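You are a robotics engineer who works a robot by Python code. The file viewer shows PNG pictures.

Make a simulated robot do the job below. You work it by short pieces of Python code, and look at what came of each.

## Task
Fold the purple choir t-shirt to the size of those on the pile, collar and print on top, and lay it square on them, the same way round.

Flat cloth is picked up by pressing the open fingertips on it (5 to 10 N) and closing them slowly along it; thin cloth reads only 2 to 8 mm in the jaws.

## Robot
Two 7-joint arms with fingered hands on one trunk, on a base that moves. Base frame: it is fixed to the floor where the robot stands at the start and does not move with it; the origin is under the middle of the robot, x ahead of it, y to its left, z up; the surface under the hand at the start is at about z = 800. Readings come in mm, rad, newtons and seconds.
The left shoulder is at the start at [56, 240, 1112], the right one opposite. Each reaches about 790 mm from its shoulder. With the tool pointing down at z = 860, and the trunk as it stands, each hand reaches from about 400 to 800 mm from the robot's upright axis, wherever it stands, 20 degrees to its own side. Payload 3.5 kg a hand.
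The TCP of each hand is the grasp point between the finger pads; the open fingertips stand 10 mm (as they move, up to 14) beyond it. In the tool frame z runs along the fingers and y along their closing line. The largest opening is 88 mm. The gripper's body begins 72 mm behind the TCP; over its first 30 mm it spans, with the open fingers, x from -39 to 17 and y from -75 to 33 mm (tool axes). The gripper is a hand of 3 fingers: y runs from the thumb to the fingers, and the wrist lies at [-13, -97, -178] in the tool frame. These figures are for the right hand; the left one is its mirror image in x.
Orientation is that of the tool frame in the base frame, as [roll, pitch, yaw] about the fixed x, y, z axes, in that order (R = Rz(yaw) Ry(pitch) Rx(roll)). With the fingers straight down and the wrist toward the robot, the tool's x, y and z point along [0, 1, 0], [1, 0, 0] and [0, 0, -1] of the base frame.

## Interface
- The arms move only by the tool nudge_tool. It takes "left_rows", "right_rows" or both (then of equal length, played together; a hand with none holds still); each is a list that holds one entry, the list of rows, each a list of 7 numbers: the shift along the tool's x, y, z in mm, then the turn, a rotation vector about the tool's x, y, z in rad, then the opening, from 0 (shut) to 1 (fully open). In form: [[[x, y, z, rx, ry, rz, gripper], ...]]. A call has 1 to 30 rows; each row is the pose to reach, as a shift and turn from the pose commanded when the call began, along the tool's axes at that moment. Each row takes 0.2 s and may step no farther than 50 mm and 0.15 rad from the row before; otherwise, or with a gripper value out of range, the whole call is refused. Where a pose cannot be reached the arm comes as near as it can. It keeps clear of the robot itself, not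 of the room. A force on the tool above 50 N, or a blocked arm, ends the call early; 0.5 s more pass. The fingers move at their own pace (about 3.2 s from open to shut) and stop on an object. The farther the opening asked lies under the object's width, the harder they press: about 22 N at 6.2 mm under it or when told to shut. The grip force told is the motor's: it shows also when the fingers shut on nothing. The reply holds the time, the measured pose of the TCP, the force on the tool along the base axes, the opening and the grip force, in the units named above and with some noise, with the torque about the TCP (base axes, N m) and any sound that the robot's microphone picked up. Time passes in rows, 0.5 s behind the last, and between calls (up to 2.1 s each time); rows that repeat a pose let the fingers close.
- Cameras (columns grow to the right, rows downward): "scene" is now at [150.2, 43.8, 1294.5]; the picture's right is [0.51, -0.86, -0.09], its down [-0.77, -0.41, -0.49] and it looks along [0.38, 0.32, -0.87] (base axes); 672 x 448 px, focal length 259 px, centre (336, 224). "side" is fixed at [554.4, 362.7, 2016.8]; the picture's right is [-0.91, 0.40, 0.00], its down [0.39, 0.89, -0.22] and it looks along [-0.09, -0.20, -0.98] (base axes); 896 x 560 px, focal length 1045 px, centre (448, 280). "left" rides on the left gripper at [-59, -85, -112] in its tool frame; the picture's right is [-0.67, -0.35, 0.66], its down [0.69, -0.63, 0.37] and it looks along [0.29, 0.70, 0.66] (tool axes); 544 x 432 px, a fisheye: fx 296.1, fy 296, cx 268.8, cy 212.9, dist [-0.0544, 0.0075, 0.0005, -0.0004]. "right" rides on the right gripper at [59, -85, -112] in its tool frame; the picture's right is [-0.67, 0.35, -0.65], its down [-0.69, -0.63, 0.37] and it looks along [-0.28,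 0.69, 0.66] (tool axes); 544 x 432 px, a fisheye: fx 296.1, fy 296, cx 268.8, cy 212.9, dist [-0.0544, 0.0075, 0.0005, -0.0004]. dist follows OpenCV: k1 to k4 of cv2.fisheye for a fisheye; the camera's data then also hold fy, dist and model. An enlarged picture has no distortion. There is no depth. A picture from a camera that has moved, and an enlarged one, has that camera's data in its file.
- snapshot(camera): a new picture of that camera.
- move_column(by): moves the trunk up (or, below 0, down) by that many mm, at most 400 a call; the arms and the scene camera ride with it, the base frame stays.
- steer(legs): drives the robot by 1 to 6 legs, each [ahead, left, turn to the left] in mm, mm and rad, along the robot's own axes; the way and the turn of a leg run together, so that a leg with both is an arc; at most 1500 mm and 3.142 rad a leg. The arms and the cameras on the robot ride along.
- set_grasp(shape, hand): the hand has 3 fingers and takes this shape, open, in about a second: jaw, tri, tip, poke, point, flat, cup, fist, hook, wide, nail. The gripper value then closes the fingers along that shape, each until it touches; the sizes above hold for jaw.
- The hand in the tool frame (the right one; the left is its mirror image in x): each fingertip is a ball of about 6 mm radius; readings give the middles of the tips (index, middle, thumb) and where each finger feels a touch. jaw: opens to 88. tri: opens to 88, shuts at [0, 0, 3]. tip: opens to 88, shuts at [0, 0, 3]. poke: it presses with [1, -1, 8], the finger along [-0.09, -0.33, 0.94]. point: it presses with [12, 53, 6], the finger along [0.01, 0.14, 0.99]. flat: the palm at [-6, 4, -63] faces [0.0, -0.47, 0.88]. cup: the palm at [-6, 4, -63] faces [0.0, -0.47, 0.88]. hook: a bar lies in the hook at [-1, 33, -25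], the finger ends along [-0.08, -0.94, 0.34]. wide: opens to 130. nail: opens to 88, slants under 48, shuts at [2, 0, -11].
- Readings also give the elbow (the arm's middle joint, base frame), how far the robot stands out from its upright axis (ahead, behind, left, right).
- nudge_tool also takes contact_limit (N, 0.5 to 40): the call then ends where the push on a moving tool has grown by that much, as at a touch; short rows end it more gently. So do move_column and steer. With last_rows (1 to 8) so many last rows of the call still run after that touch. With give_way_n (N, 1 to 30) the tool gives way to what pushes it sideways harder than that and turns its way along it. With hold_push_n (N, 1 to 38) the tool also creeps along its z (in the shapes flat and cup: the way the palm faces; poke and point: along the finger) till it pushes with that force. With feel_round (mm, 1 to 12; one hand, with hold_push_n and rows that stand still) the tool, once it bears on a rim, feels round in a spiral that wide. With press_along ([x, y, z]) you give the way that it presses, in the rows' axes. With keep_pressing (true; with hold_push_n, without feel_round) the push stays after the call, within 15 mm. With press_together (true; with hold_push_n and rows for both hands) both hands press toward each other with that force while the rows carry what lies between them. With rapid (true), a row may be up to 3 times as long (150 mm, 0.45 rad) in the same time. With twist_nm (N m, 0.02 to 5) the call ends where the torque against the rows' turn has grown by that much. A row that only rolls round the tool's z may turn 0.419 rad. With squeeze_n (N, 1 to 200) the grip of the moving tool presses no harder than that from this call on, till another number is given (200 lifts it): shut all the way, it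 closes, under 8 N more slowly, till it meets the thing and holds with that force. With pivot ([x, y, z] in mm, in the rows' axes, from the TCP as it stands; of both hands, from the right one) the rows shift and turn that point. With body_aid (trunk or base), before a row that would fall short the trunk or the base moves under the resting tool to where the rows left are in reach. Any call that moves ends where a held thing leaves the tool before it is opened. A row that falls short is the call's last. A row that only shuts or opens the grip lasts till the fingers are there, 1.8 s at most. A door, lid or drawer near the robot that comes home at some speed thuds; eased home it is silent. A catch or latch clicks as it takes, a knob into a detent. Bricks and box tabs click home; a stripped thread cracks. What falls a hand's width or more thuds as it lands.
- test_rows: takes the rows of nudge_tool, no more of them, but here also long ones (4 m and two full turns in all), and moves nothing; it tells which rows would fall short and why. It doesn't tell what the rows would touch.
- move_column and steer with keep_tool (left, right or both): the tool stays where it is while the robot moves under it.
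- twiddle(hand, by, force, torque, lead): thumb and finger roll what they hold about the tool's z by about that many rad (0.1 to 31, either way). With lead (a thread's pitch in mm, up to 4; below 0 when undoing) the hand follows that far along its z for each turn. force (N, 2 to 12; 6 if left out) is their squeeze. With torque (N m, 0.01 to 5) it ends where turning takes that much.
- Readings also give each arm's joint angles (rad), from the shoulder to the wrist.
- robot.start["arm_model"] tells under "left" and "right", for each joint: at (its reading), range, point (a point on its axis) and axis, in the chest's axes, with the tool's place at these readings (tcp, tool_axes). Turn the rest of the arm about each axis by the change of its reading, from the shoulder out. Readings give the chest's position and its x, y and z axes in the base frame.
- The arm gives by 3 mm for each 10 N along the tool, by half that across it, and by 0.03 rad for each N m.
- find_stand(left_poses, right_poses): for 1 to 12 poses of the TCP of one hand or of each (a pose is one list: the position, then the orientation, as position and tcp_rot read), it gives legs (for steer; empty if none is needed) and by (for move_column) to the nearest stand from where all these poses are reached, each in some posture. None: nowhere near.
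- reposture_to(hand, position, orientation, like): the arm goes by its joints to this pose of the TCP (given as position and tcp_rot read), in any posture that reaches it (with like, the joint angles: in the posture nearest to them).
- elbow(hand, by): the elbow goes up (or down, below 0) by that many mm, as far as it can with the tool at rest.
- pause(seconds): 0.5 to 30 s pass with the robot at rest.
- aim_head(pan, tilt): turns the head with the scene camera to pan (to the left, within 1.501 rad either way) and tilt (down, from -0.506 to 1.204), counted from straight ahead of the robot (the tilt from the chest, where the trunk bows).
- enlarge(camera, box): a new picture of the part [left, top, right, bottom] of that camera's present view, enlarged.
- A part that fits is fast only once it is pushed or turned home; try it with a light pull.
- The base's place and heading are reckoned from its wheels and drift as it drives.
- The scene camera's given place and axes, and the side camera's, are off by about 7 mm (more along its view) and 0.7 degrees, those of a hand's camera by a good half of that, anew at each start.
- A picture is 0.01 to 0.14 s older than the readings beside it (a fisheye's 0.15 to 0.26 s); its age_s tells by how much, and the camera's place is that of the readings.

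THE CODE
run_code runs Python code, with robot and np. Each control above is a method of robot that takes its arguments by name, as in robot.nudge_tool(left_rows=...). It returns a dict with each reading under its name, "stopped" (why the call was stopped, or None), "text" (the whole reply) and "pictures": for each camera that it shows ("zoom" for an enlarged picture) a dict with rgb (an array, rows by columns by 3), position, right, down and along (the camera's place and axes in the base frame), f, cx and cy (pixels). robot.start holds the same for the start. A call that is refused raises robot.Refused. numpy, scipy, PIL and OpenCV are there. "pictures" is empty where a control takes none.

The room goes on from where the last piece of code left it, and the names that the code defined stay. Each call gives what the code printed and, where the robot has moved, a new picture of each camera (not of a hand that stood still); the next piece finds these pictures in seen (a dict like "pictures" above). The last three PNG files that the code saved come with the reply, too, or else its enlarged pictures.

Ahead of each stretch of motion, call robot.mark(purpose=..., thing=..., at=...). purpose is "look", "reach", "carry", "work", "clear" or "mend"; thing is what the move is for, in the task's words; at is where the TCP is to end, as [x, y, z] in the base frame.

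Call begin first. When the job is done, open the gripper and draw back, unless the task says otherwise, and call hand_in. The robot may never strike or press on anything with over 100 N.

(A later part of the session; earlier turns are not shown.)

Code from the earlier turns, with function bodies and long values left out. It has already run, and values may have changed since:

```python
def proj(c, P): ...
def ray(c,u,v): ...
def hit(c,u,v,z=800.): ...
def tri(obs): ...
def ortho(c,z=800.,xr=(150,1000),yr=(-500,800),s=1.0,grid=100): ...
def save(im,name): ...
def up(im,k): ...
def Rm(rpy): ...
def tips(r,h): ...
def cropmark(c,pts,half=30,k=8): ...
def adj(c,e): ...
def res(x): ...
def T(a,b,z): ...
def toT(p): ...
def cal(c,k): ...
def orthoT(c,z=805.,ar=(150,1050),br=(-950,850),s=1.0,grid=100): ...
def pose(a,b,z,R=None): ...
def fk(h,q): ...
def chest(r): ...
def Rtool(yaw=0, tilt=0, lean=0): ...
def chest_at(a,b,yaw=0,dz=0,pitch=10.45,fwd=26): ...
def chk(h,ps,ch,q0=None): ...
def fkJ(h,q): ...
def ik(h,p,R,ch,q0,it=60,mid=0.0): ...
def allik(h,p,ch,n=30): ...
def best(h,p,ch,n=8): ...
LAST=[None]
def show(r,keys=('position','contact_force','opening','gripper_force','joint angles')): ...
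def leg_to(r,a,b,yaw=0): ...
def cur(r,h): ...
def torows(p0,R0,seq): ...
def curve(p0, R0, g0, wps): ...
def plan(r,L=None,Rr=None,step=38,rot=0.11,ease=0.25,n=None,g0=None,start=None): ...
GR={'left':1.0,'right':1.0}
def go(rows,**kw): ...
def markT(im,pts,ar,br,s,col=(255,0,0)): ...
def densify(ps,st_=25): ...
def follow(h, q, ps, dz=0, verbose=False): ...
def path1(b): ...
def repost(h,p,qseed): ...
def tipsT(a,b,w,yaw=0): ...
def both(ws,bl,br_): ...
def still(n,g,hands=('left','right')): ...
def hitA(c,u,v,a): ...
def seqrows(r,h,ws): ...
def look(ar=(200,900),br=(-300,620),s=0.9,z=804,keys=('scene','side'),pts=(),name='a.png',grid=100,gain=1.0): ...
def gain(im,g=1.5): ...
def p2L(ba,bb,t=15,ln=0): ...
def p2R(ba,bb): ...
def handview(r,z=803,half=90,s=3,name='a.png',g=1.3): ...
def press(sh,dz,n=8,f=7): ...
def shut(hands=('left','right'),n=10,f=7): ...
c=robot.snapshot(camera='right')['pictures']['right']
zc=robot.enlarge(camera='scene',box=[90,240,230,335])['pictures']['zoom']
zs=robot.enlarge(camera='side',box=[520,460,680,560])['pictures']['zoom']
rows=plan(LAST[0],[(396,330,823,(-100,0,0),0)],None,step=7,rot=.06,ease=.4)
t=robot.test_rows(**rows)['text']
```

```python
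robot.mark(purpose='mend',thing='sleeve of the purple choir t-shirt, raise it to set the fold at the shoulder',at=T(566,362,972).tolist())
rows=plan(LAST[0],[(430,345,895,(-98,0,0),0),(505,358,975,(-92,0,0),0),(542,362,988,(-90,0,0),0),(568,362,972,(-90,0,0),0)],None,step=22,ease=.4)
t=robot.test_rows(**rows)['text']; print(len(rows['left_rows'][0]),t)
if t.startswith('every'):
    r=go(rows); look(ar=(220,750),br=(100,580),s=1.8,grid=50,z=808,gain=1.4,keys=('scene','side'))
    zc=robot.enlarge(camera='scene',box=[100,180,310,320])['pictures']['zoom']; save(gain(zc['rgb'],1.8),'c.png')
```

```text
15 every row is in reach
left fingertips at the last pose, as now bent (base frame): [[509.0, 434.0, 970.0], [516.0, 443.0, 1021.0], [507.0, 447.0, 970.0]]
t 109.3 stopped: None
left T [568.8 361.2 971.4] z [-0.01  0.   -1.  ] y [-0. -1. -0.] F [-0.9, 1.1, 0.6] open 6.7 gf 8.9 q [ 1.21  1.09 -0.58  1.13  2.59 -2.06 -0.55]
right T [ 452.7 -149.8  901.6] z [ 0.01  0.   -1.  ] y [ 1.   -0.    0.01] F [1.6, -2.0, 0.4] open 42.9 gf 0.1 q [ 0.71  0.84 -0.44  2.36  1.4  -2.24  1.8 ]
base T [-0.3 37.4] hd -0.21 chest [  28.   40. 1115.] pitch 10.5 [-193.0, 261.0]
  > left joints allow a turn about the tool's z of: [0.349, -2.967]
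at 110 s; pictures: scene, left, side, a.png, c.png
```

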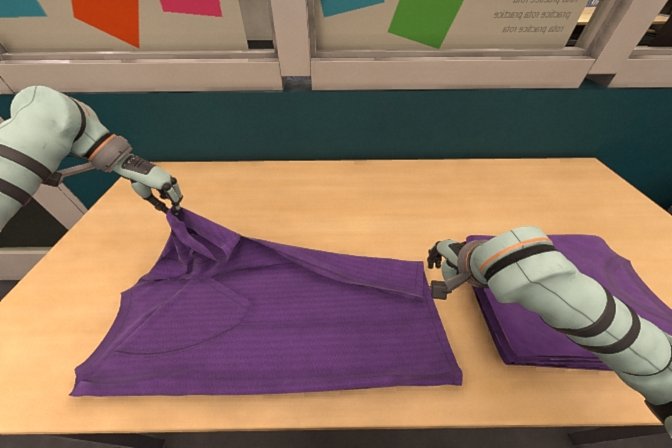

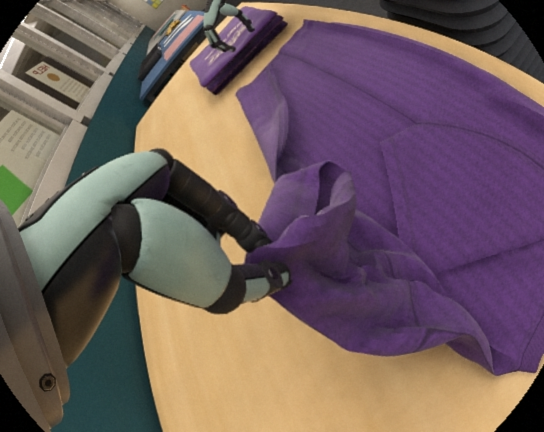

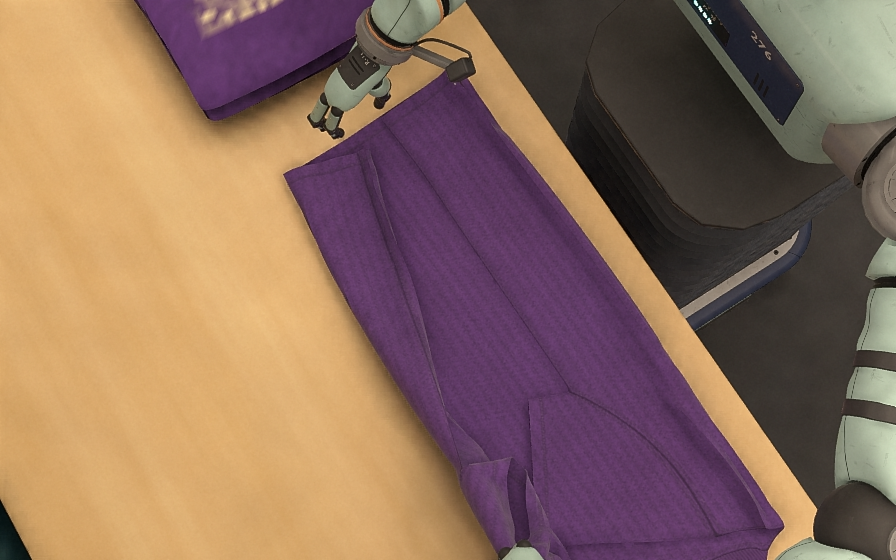

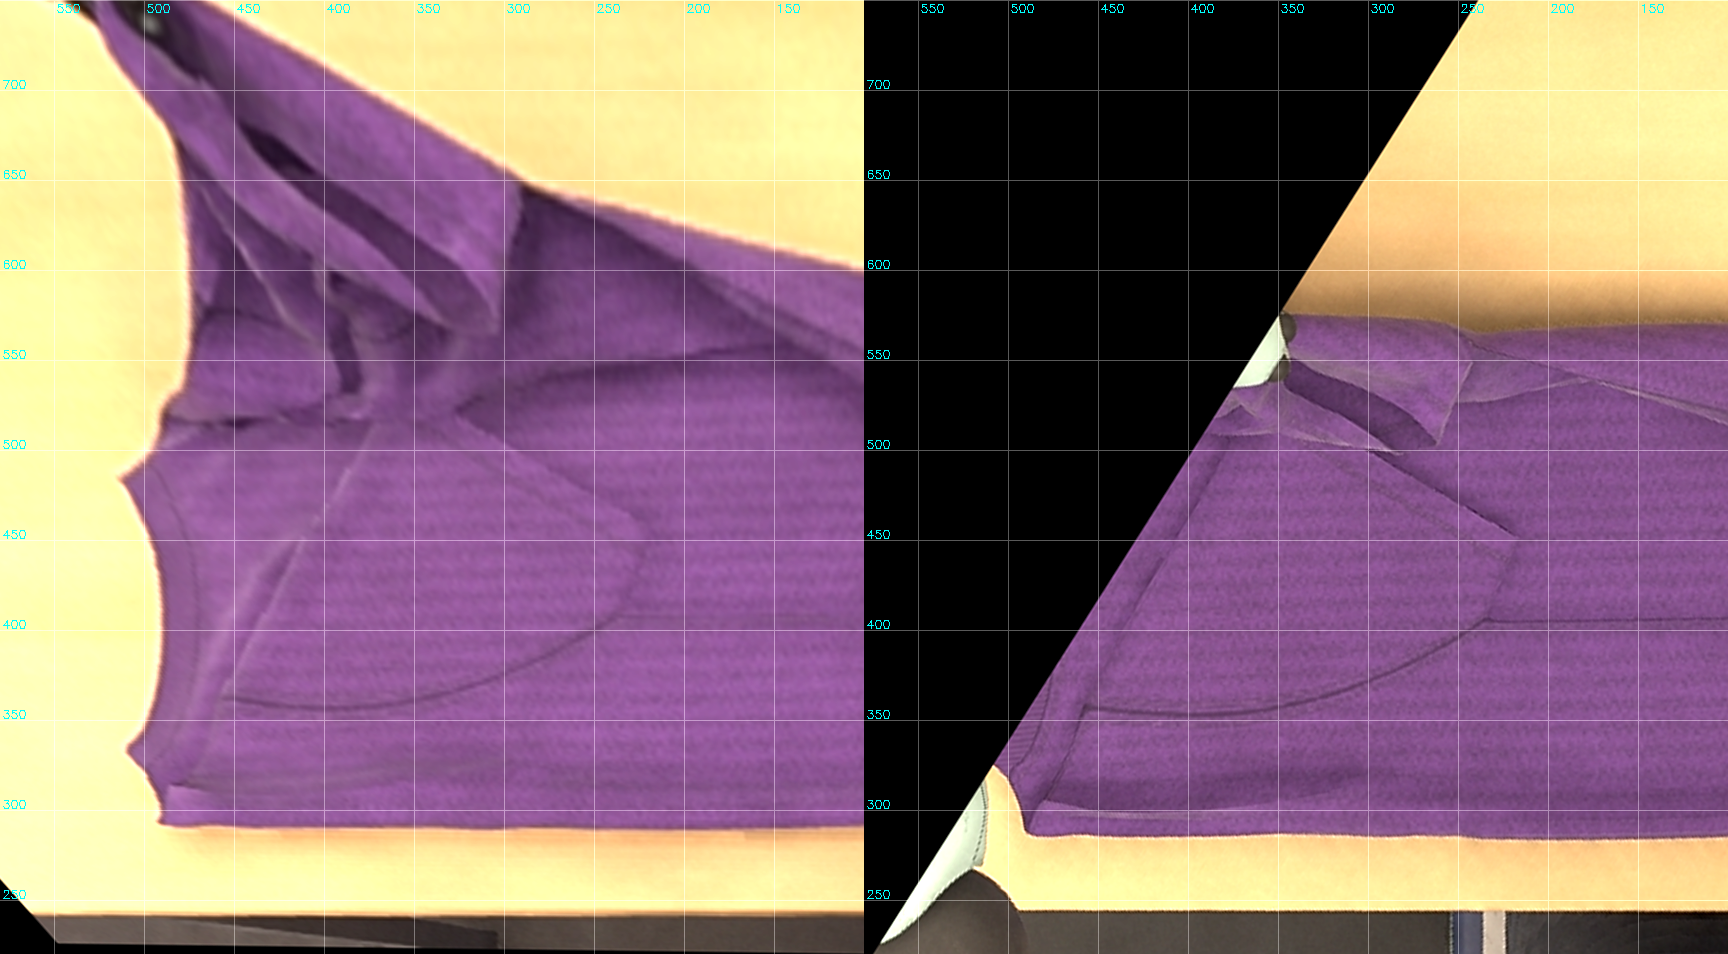

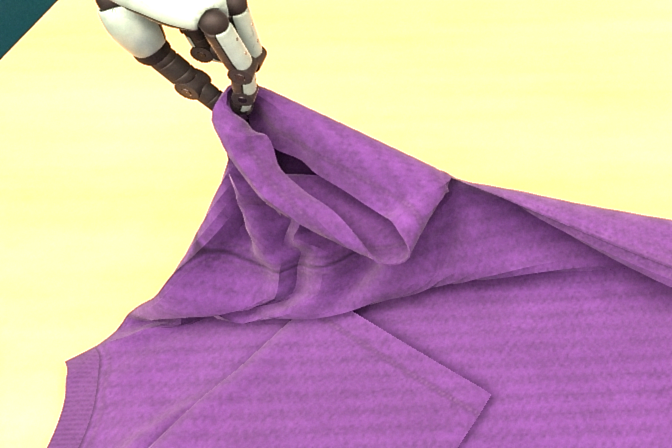

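```python
robot.mark(purpose='mend',thing='sleeve of the purple choir t-shirt, lay it flat on the back',at=T(366,347,824).tolist())
rows=plan(LAST[0],[(540,356,975,(-92,0,0),0),(505,352,955,(-95,0,0),0),(435,349,888,(-102,0,0),0),(366,347,824,(-110,0,0),0)],None,step=20,ease=.4)
t=robot.test_rows(**rows)['text']; print(len(rows['left_rows'][0]),t)
if t.startswith('every'):
    r=go(rows); look(ar=(220,650),br=(-300,580),s=1.6,grid=50,z=808,gain=1.3)
    zc=robot.enlarge(camera='scene',box=[70,250,290,400])['pictures']['zoom']; save(gain(zc['rgb'],1.8),'c.png')
```

```text
17 every row is in reach
left fingertips at the last pose, as now bent (base frame): [[309.0, 391.0, 821.0], [319.0, 397.0, 872.0], [312.0, 403.0, 821.0]]
t 113.7 stopped: None
left T [366.3 346.9 823.1] z [ 0. -0. -1.] y [-0.33 -0.94 -0.  ] F [1.0, -0.3, 1.4] open 7.0 gf 9.1 q [ 0.36  1.26 -0.3   1.92  2.41 -1.74 -0.88]
right T [ 452.7 -149.6  901.6] z [ 0.01  0.   -1.  ] y [ 1.   -0.    0.01] F [1.5, -2.1, 0.6] open 42.9 gf 0.1 q [ 0.72  0.84 -0.44  2.36  1.4  -2.24  1.8 ]
base T [-0.3 37.4] hd -0.21 chest [  28.   41. 1114.] pitch 10.5 [-193.0, 261.0]
  > left joints allow a turn about the tool's z of: [3.316, -2.094]
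at 114 s; pictures: scene, left, side, a.png, c.png
```

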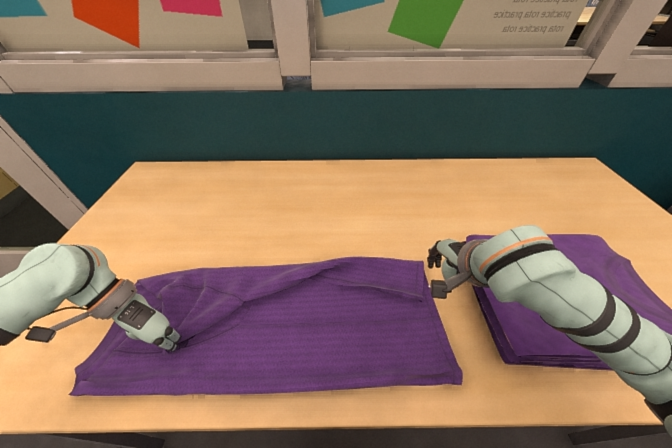

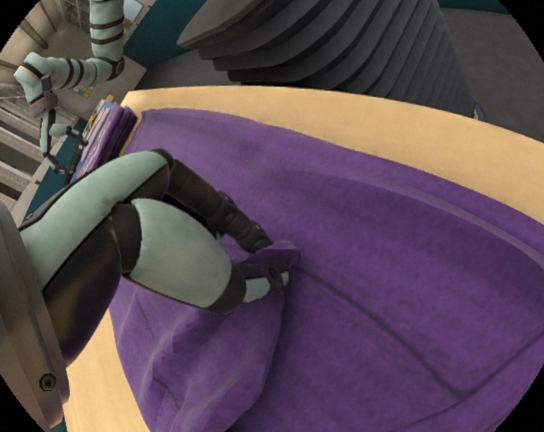

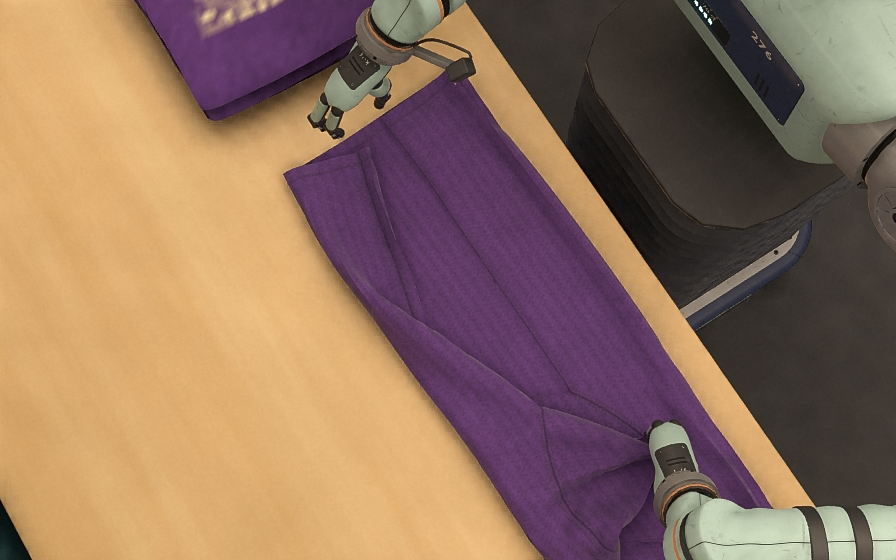

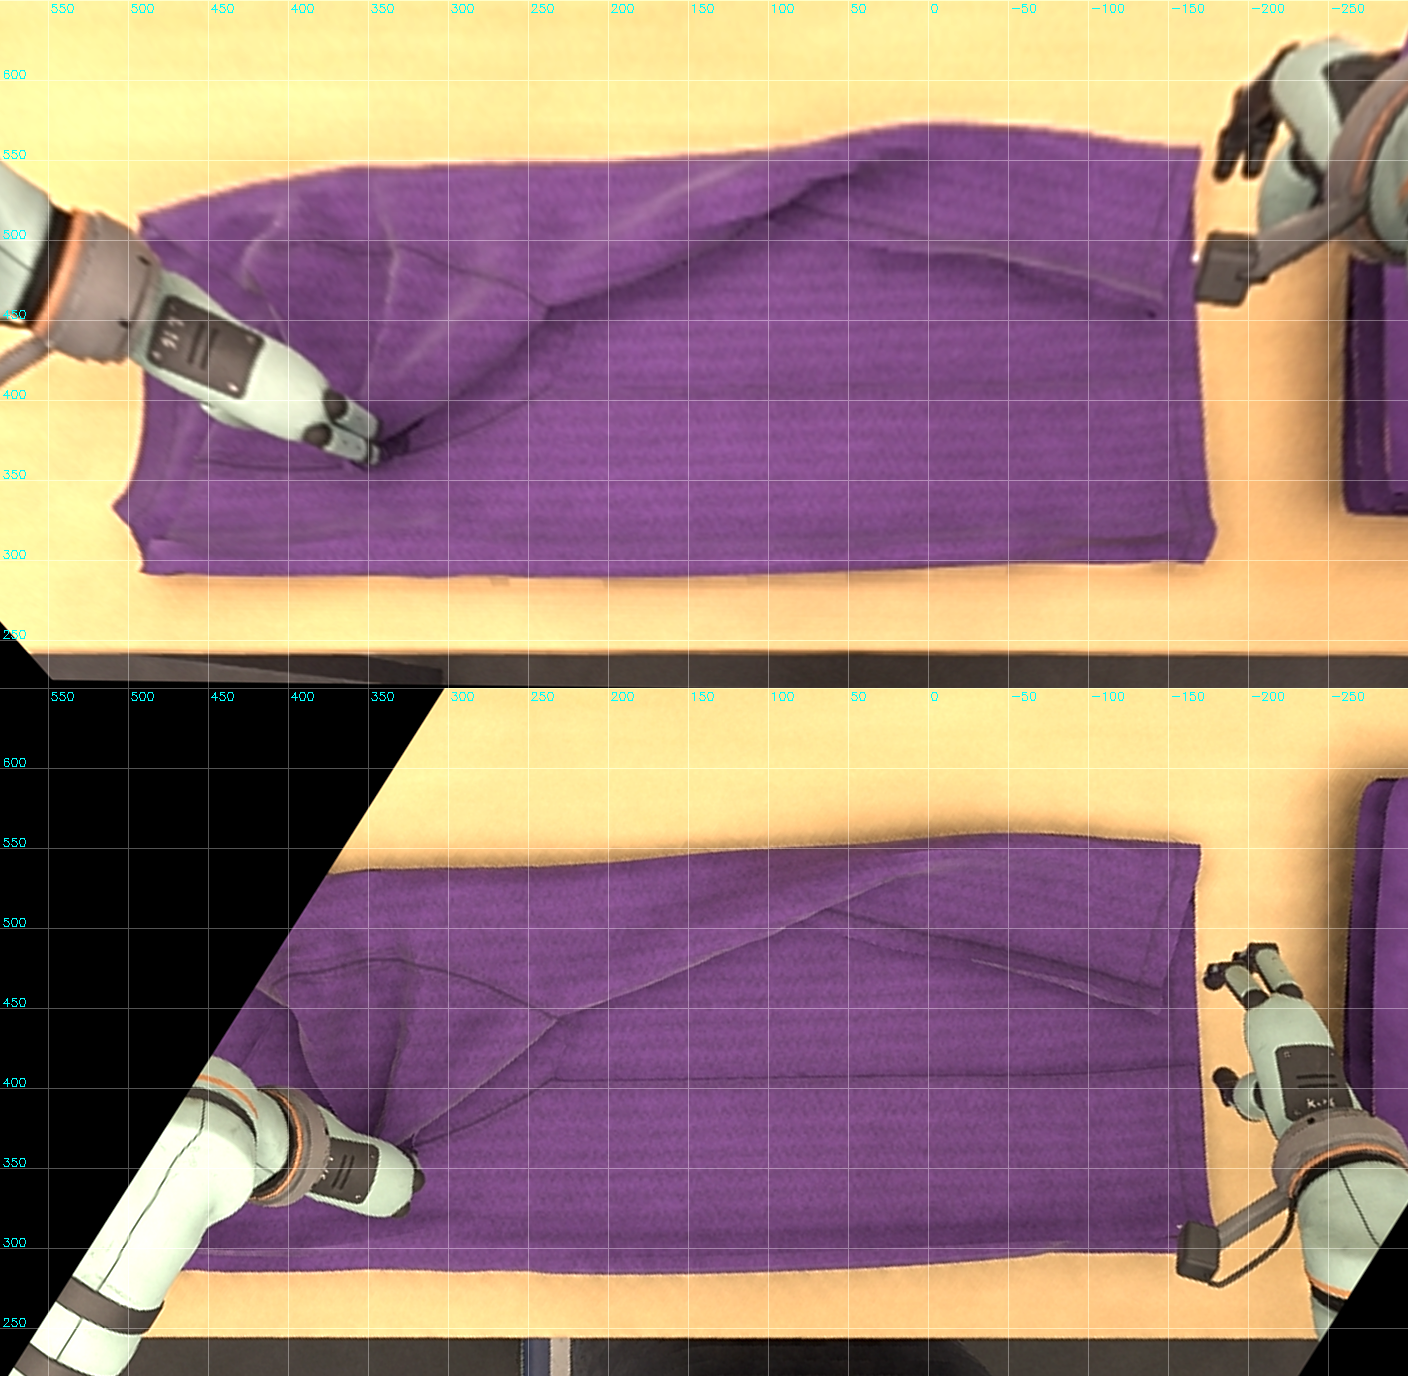

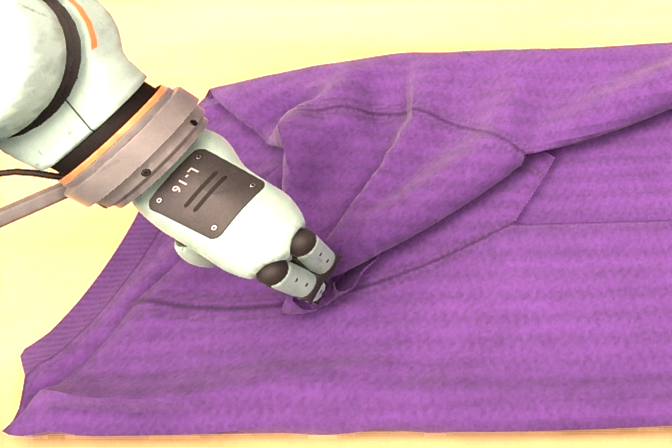

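```python
r=LAST[0]
def p34(h,near,a0):
    yw=-90 if h=='left' else 90; sg=1 if h=='right' else -1   # tilt sg*t: fingers point to the left
    a=335 if near else 515; a2=320 if near else 490; a3=a2+42
    P=[(a,-150,870,yw,0,0,a0,37),(a,-150,812,yw,0,0,a0,37),(a,-150,840,yw,0,0,a0,37),(a-3,40,1020,yw,-sg*5,0,a0,37),(a-3,265,1020,yw,-sg*5,0,a0,262),(a-8,447,835,yw,-sg*20,0,a0,262),(a-8,485,835,yw,0,0,a0,262),
       (a2,485,815,yw,0,0,a0,262),(a2,470,860,yw,0,0,a0,262),(a2+20,330,1030,yw,0,0,a0,262),(a3,330,1190,yw,0,0,a0,262),(a3,-265,1190,yw,0,0,a0,-400),(a3,-265,1160,yw,0,0,a0,-400),(a3,-565,885,yw,sg*25,0,a0,-400),(a3,-610,900,yw,0,0,a0,-400)]
    return P
for a0 in (0,-30,-60):
  for h in ('left','right'):
    for near in (True,False):
        p=toT(r[h+'_position']); st0=(p[0],p[1],900,-110 if h=='left' else 0,0,0,0,37)
        q=np.array(r[h+'_joint angles']); P=[st0]+p34(h,near,a0); s=''
        for i in range(len(P)-1):
            w,m,j,q=follow(h,q,P[i:i+2]); s+=' %.0f/%.1f'%(w,m)
        print(a0,h,'near' if near else 'far ',s)
```

```text
0 left near  0/0.2 0/0.5 0/0.5 0/0.5 0/0.8 0/0.7 0/0.7 0/0.8 0/0.8 0/0.6 0/0.2 3/0.0 3/0.0 0/0.1 0/0.5
0 left far   0/0.2 0/0.4 0/0.4 0/0.4 0/0.7 0/0.6 0/0.6 0/0.7 0/0.7 0/0.6 0/0.2 0/0.1 0/0.1 11/0.1 12/0.1
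0 right near  0/0.6 0/0.8 0/0.9 0/0.7 0/0.7 0/0.3 0/0.3 0/0.4 0/0.4 0/0.4 0/0.5 0/0.5 0/0.6 0/0.6 0/0.6
0 right far   0/0.6 0/0.8 0/0.8 0/0.7 0/0.7 1/0.1 1/0.1 0/0.2 0/0.2 0/0.3 0/0.5 0/0.5 0/0.5 0/0.5 0/0.5
-30 left near  0/0.2 0/0.5 0/0.5 0/0.5 0/0.8 0/0.7 0/0.7 0/0.8 0/0.8 0/0.6 0/0.2 0/0.0 0/0.0 0/0.1 0/0.5
-30 left far   0/0.2 0/0.2 0/0.2 0/0.3 0/0.7 0/0.6 0/0.6 0/0.7 0/0.7 0/0.6 0/0.3 0/0.1 0/0.1 33/0.1 32/0.1
-30 right near  0/0.6 0/0.8 0/0.8 0/0.7 0/0.7 0/0.3 0/0.3 0/0.4 0/0.4 0/0.4 0/0.5 0/0.5 0/0.6 0/0.6 0/0.6
-30 right far   0/0.6 0/0.8 0/0.8 0/0.8 0/0.8 24/0.1 23/0.1 11/0.1 14/0.1 60/0.1 60/0.4 19/0.3 19/0.3 82/0.3 77/0.7
-60 left near  0/0.2 0/0.5 0/0.5 0/0.5 0/0.8 0/0.6 0/0.6 0/0.8 0/0.8 0/0.6 0/0.2 0/0.1 0/0.1 0/0.1 0/0.4
-60 left far   14/0.2 25/0.2 24/0.2 61/0.2 61/0.6 75/0.6 62/0.8 72/0.8 82/0.8 86/0.7 68/0.5 16/0.3 26/0.3 58/0.2 56/0.2
-60 right near  0/0.6 0/0.8 0/0.8 0/0.7 0/0.7 0/0.3 0/0.3 0/0.3 0/0.3 0/0.4 0/0.5 0/0.5 0/0.6 0/0.6 0/0.6
-60 right far   0/0.6 0/0.8 0/0.9 0/0.8 0/0.8 45/0.1 46/0.1 33/0.1 24/0.1 38/0.1 38/0.4 43/0.3 44/0.3 33/0.0 0/0.0
at 114 s; pictures: none, as the robot has not moved
```

```python
robot.mark(purpose='clear',thing='sleeve of the purple choir t-shirt',at=T(350,290,900).tolist())
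r=LAST[0]
L=[(366,347,823,(-110,0,0),.12),(365,346,823,(-110,0,0),.24),(364,345,825,(-110,0,0),.34),(363,344,832,(-109,0,0),.42),(362,343,848,(-107,0,0),.5),(360,338,870,(-103,0,0),.58),(357,325,888,(-98,0,0),.66),(353,305,898,(-93,0,0),.72),(350,290,900,(-90,0,0),.76)]
r=go(dict(left_rows=seqrows(r,'left',L)))
r=robot.set_grasp(shape='jaw',hand='left'); show(r); GR['left']=1.0
look(ar=(220,650),br=(-300,580),s=1.6,grid=50,z=808,gain=1.3)
zc=robot.enlarge(camera='scene',box=[60,250,290,403])['pictures']['zoom']; save(gain(zc['rgb'],1.8),'c.png')
```

```text
t 115.9 stopped: None
left T [349.5 290.1 900.4] z [-0.  0. -1.] y [-0. -1. -0.] F [-0.7, 0.7, 0.5] open 67.3 gf 0.0 q [ 0.35  1.4  -0.17  2.24  2.31 -1.44 -0.43]
right T [ 452.8 -149.7  901.6] z [ 0.01  0.   -1.  ] y [ 1.   -0.    0.01] F [1.1, -2.5, 0.7] open 42.9 gf 0.1 q [ 0.71  0.84 -0.44  2.35  1.39 -2.24  1.8 ]
base T [-0.3 37.4] hd -0.21 chest [  27.   40. 1115.] pitch 10.5 [-193.0, 261.0]
  > left joints allow a turn about the tool's z of: [3.316, -0.698]
t 116.8 stopped: None
left T [349.6 290.4 900.2] z [-0. -0. -1.] y [-0. -1.  0.] F [-0.7, 0.7, 0.5] open 85.0 gf 0.1 q [ 0.35  1.4  -0.17  2.24  2.31 -1.44 -0.43]
right T [ 452.7 -149.7  901.6] z [ 0.01  0.   -1.  ] y [ 1.   -0.    0.01] F [1.1, -2.5, 0.8] open 42.9 gf 0.1 q [ 0.71  0.84 -0.44  2.35  1.39 -2.24  1.8 ]
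base T [-0.3 37.4] hd -0.21 chest [  27.   40. 1115.] pitch 10.5 [-193.0, 261.0]
at 117 s; pictures: scene, left, side, a.png, c.png
```

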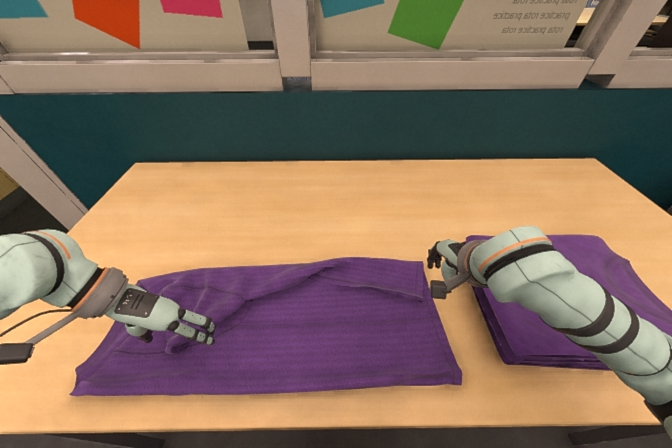

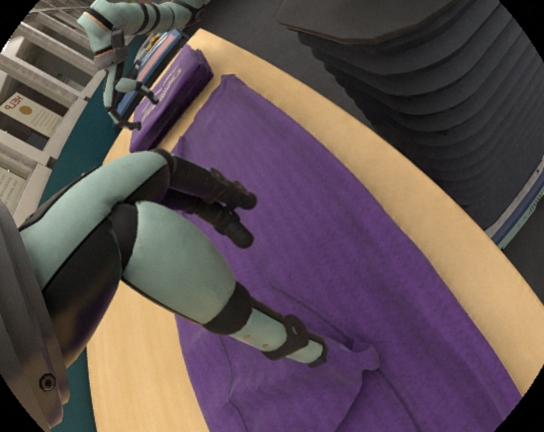

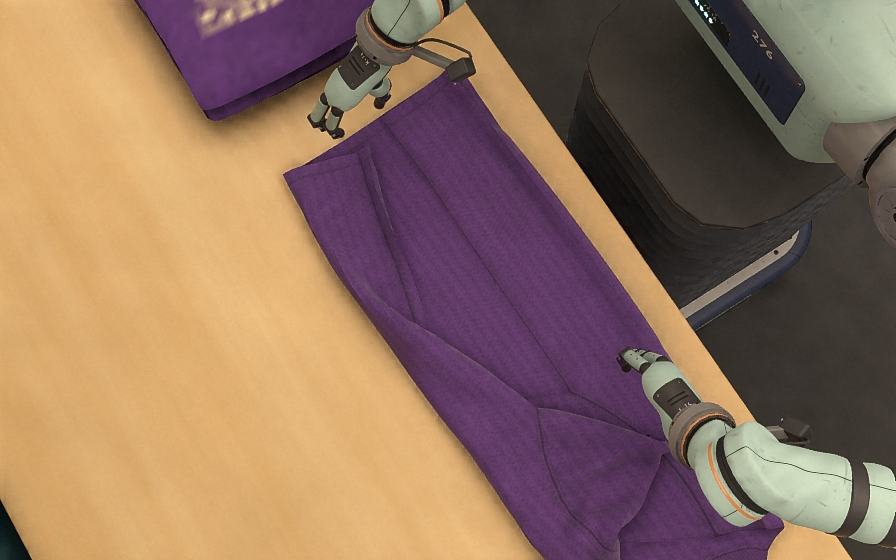

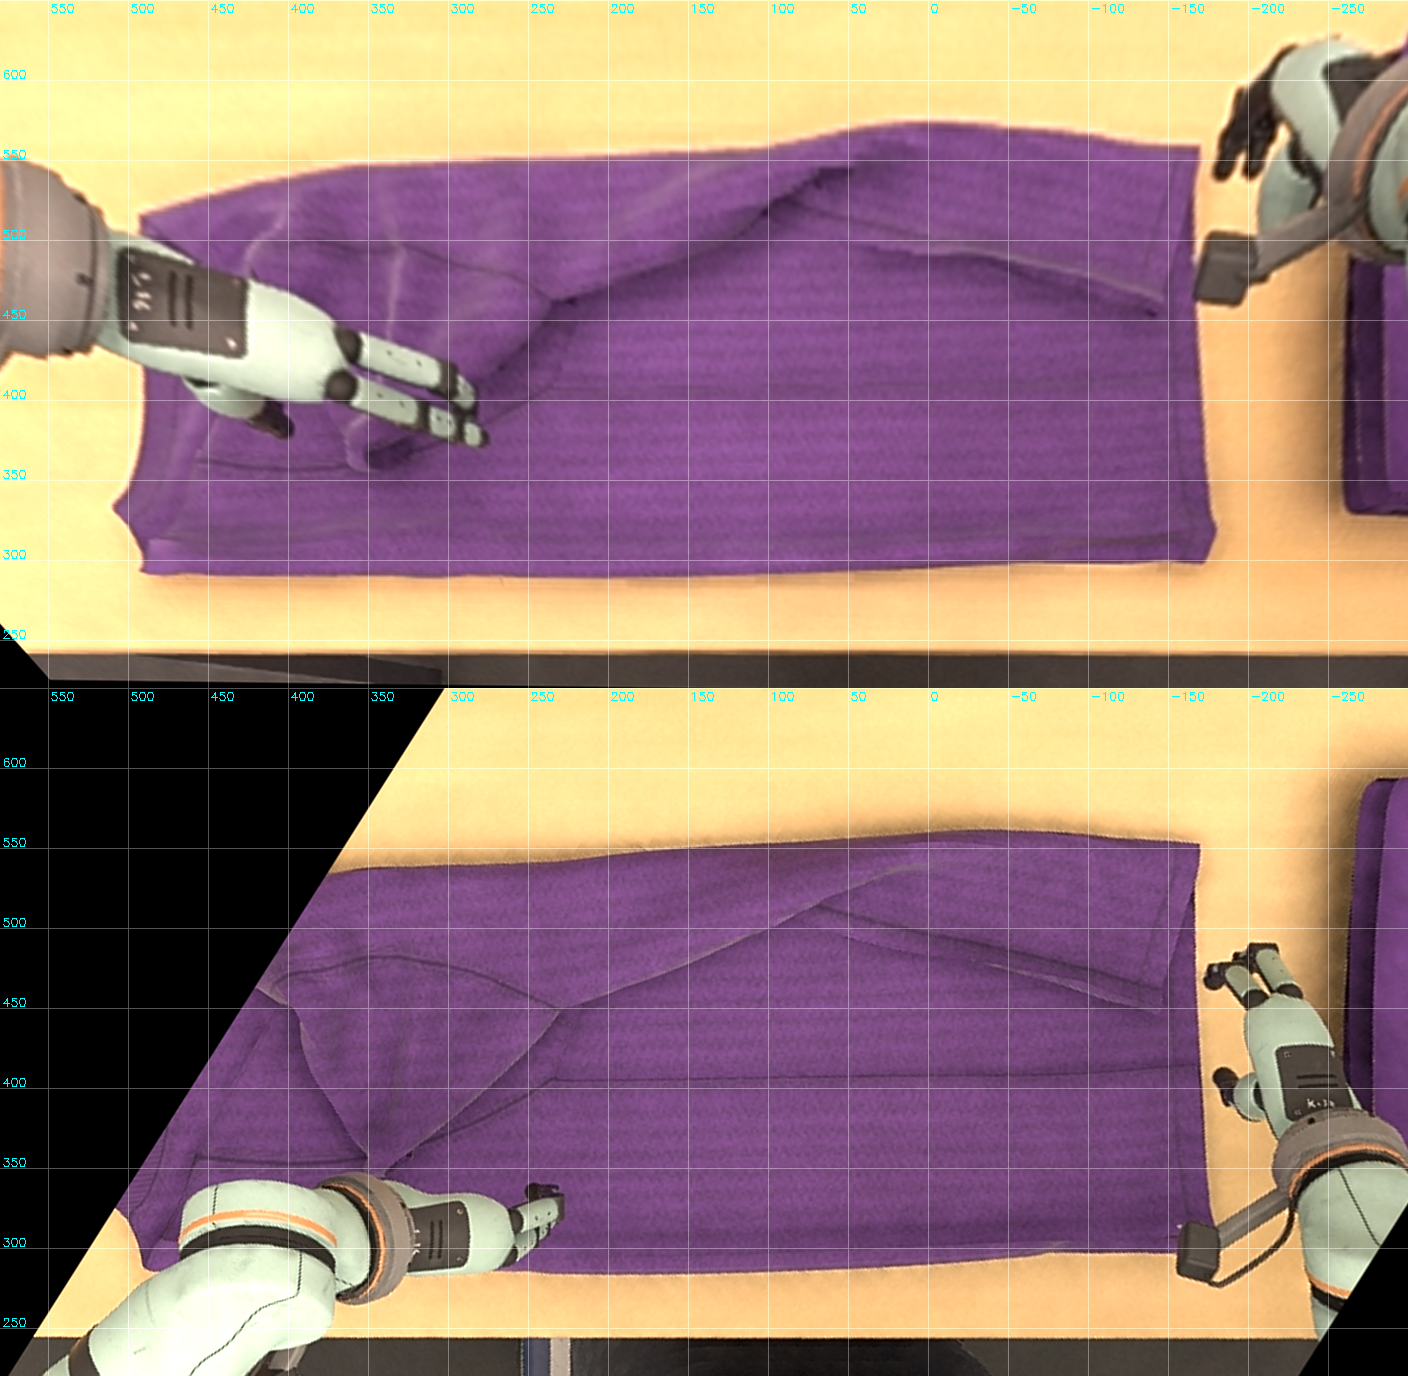

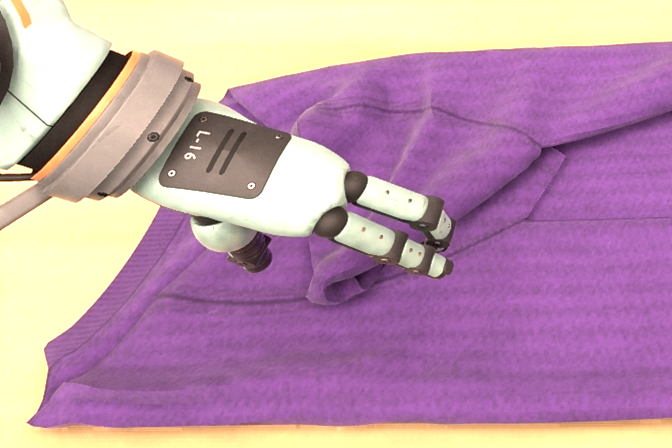

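```python
robot.mark(purpose='reach',thing='hem of the purple choir t-shirt',at=T(335,-152,812).tolist())
L=[(342,60,900,(-90,0,0),.7),(336,-125,875,(-90,0,0),.53),(335,-152,824,(-90,0,0),.53)]
Rr=[(495,-146,900,(55,0,0),.55),(518,-144,875,(88,0,0),.55),(520,-144,824,(90,0,0),.55)]
rows=plan(LAST[0],L,Rr,step=34,rot=.12,ease=.4)
t=robot.test_rows(**rows)['text']; print(len(rows['left_rows'][0]),t)
full=plan(LAST[0],L+[(335,-152,810,(-90,0,0),0),(332,40,1020,(-90,5,0),0)],Rr+[(520,-144,810,(90,0,0),0),(517,48,1020,(90,-5,0),0)],n=30)
t2=robot.test_rows(**full)['text']; print(t2)
if t.startswith('every') and t2.startswith('every'):
    r=go(rows); handview(r,z=805)
```

```text
20 every row is in reach
left fingertips at the last pose, as now bent (base frame): [[355.0, -152.0, 820.0], [368.0, -144.0, 818.0], [346.0, -53.0, 821.0]]
right fingertips at the last pose, as now bent (base frame): [[526.0, -42.0, 821.0], [540.0, -39.0, 820.0], [540.0, -96.0, 821.0]]
every row is in reach
left fingertips at the last pose, as now bent (base frame): [[324.0, 37.0, 1021.0], [337.0, 44.0, 1018.0], [315.0, 136.0, 1013.0]]
right fingertips at the last pose, as now bent (base frame): [[496.0, 148.0, 1014.0], [510.0, 151.0, 1014.0], [510.0, 94.0, 1019.0]]
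t 122.0 stopped: None
left T [ 334.3 -152.1  822.5] z [ 0.01  0.01 -1.  ] y [-0.   -1.   -0.01] F [0.7, 0.3, 1.4] open 46.4 gf 0.1 q [ 1.16  0.11 -1.1   1.68  1.33 -1.41  0.44]
right T [ 519.9 -145.1  823.6] z [-0. -0. -1.] y [ 0.  1. -0.] F [1.1, -3.5, 0.7] open 47.8 gf 0.0 q [ 0.79  0.62 -0.27  1.52  1.99 -1.97 -0.37]
base T [-0.3 37.4] hd -0.21 chest [  28.   38. 1115.] pitch 10.6 [-193.0, 261.0]
  > left joints allow a turn about the tool's z of: [1.396, -1.222]
  > right joints allow a turn about the tool's z of: [1.571, -3.665]
at 122 s; pictures: scene, right, left, side, a.png
```

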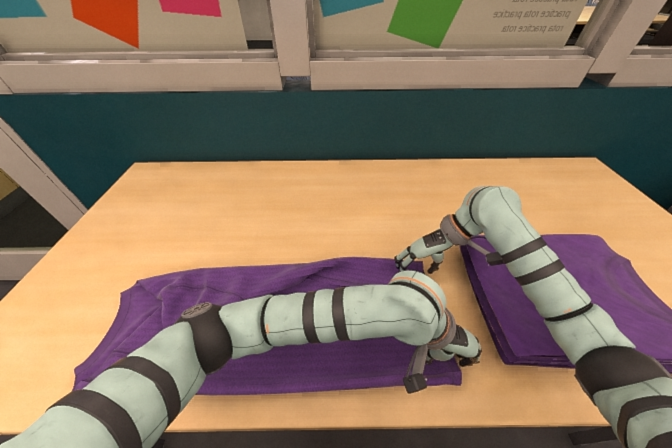

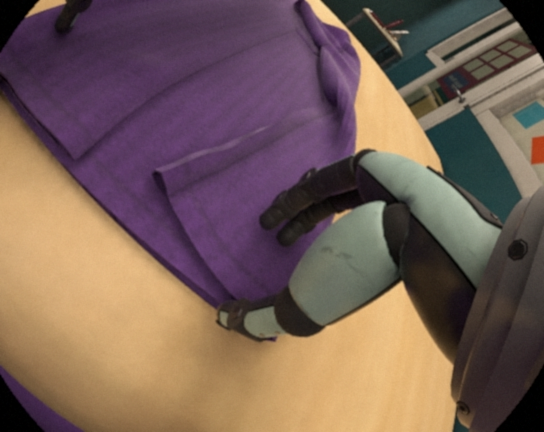

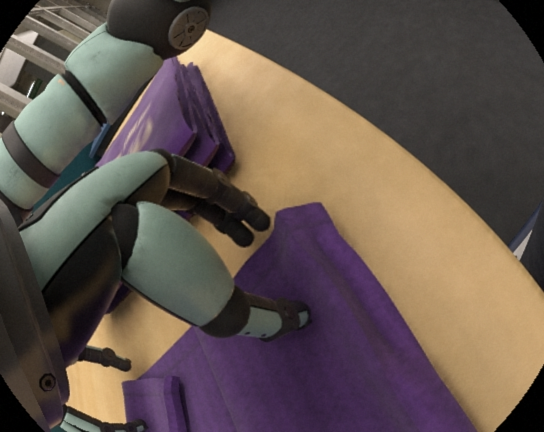

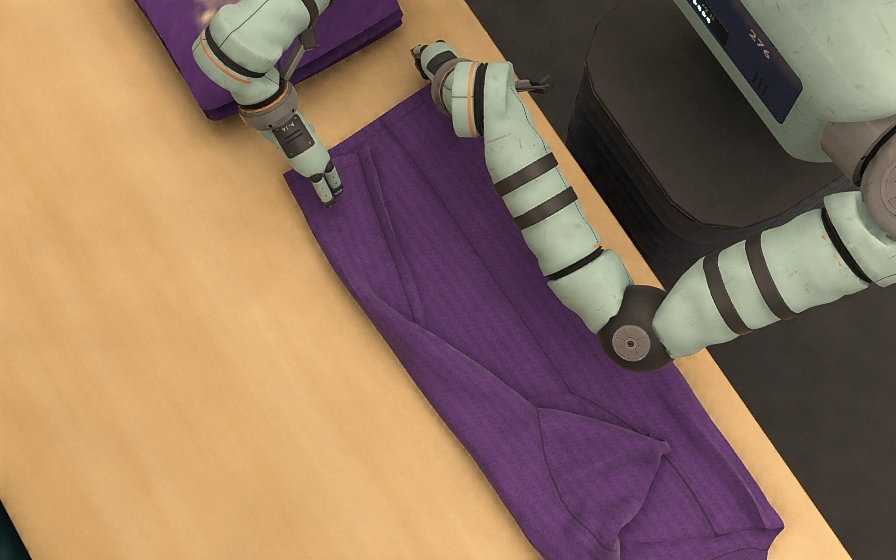

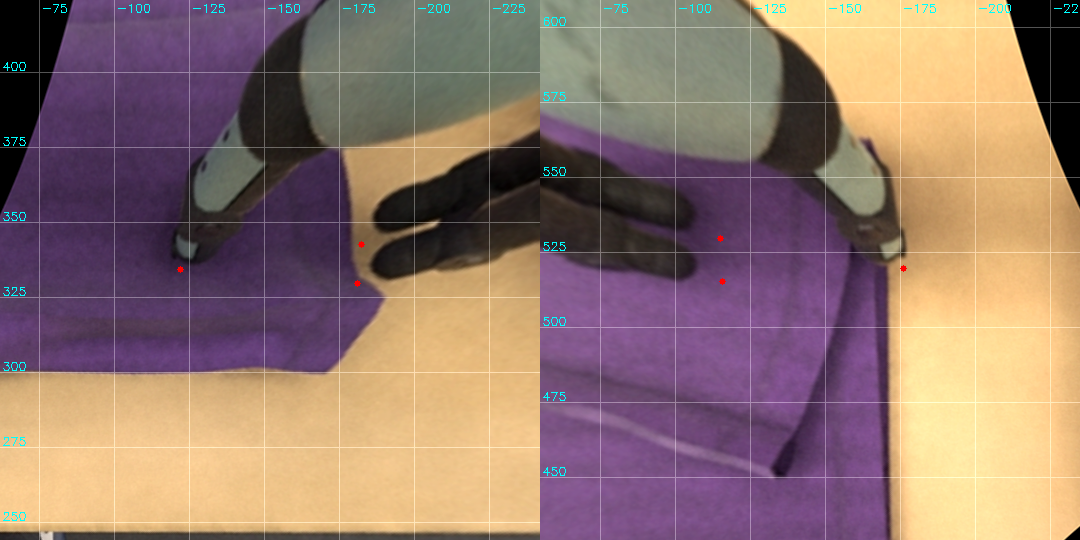

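```python
robot.mark(purpose='work',thing='hem of the purple choir t-shirt, pinch',at=T(335,-156,811).tolist())
def press2(sh,dz,tilt,n=8,f=7):
    rows={h+'_rows':[[[sh[h][0]*min(1,(i+1)/2),sh[h][1]*min(1,(i+1)/2),dz[h]*min(1,(i+1)/3),-np.radians(tilt[h])*min(1,(i+1)/2),0,0,GR[h]] for i in range(n)]] for h in sh}
    return go(rows,hold_push_n=f)
def shut(hands=('left','right'),n=9,f=7,sq=15):
    rows={h+'_rows':[[[0,0,0,0,0,0,float(g)] for g in list(np.linspace(GR[h],0,n+1)[1:])+[0]]] for h in hands}
    r=go(rows,hold_push_n=f,squeeze_n=sq); print(r['left_fingertips'],r['right_fingertips']); return r
r=press2({'left':(0,4),'right':(0,0)},{'left':7,'right':7},{'left':-2.5,'right':2.5},n=8)
if min(r['left_contact_force'][2],r['right_contact_force'][2])>4.5:
    r=shut()
    zr=robot.enlarge(camera='right',box=[170,170,350,350])['pictures']['zoom']; zl=robot.enlarge(camera='left',box=[190,170,370,350])['pictures']['zoom']
    save(gain(np.hstack([zl['rgb'],zr['rgb']]),1.8),'b.png')
```

```text
t 124.1 stopped: None
left T [ 333.9 -156.4  811.4] z [ 0.    0.05 -1.  ] y [-0.   -1.   -0.05] F [1.5, 0.8, 7.1] open 46.4 gf 0.0 q [ 1.18  0.08 -1.13  1.62  1.33 -1.42  0.43]
right T [ 519.7 -144.3  811.6] z [-0.    0.05 -1.  ] y [0.   1.   0.05] F [1.5, -4.0, 6.5] open 48.1 gf 0.2 q [ 0.76  0.6  -0.24  1.48  1.98 -1.94 -0.44]
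base T [-0.3 37.4] hd -0.21 chest [  27.   39. 1115.] pitch 10.5 [-193.0, 261.0]
  > left_mean force: [0.89, 0.58, 3.18]
  > left_touch: [[-7.7, 31.3, 9.8], [6.2, 29.0, 9.6], -]
  > right_mean force: [1.58, -3.49, 4.63]
  > left joints allow a turn about the tool's z of: [1.222, -1.222]
  > right joints allow a turn about the tool's z of: [1.571, -3.491]
t 128.3 stopped: None
left T [ 334.  -155.4  810.4] z [ 0.    0.05 -1.  ] y [-0.   -1.   -0.05] F [0.2, 0.6, 7.3] open 11.6 gf 14.8 q [ 1.18  0.08 -1.13  1.62  1.33 -1.42  0.43]
right T [ 519.8 -143.6  811.3] z [-0.    0.04 -1.  ] y [0.   1.   0.04] F [3.0, -2.4, 7.0] open 12.2 gf 15.2 q [ 0.76  0.6  -0.24  1.48  1.98 -1.94 -0.44]
base T [-0.3 37.4] hd -0.21 chest [  27.   39. 1115.] pitch 10.5 [-193.0, 261.0]
  > left_mean force: [0.47, 0.43, 6.69]
  > right_mean force: [2.15, -2.61, 6.57]
  > left joints allow a turn about the tool's z of: [1.222, -1.222]
  > right joints allow a turn about the tool's z of: [1.571, -3.491]
[[-5.2, 10.6, 1.4], [10.1, 10.3, 2.3], [-0.6, -5.9, 0.5]] [[6.2, 9.6, 1.2], [-10.0, 10.8, 1.8], [1.2, -3.9, 0.5]]
at 128 s; pictures: scene, right, left, side, b.png
```

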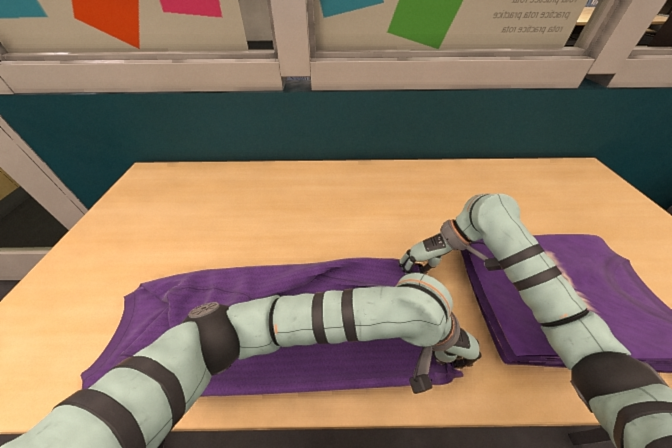

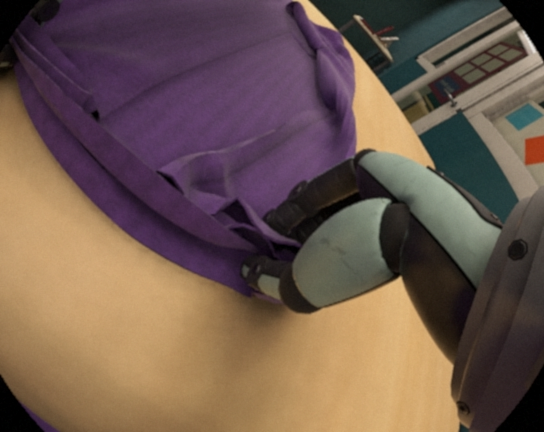

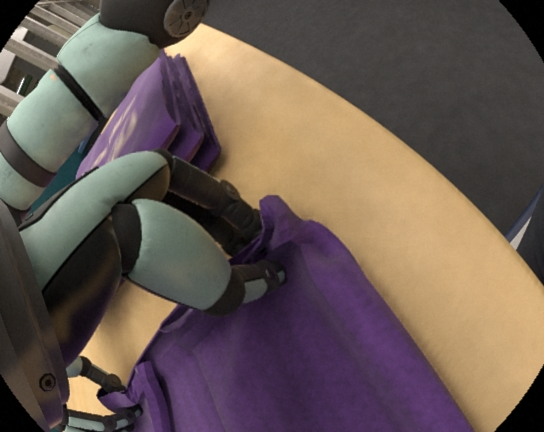

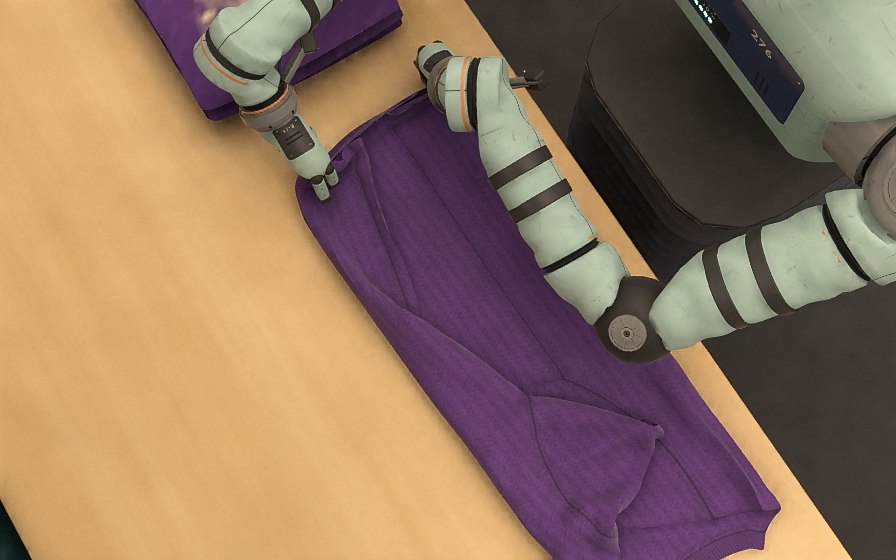

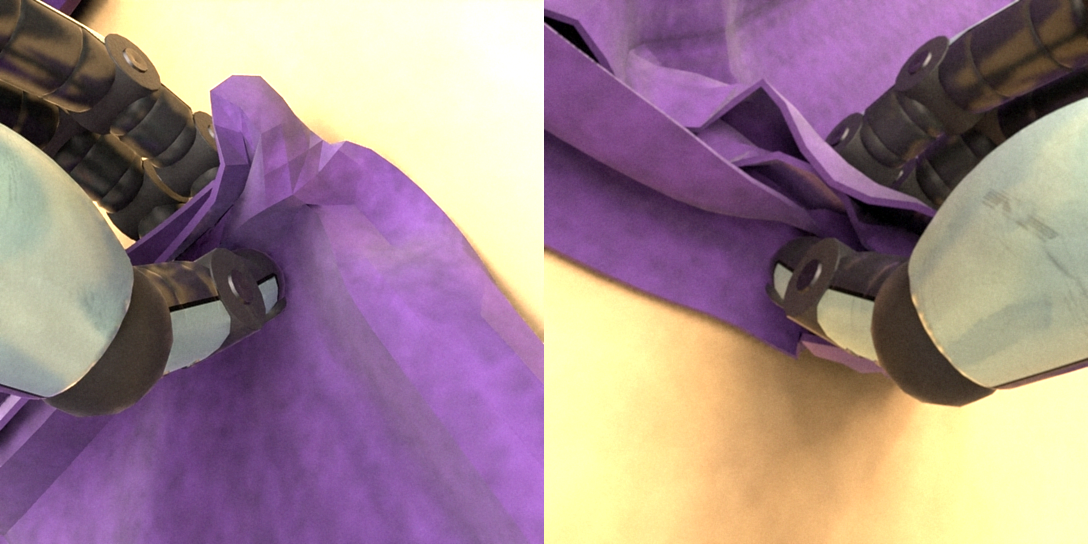

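```python
look(ar=(220,650),br=(-300,580),s=1.6,grid=50,z=808,gain=1.3)
```

```text
at 128 s; pictures: a.png
```

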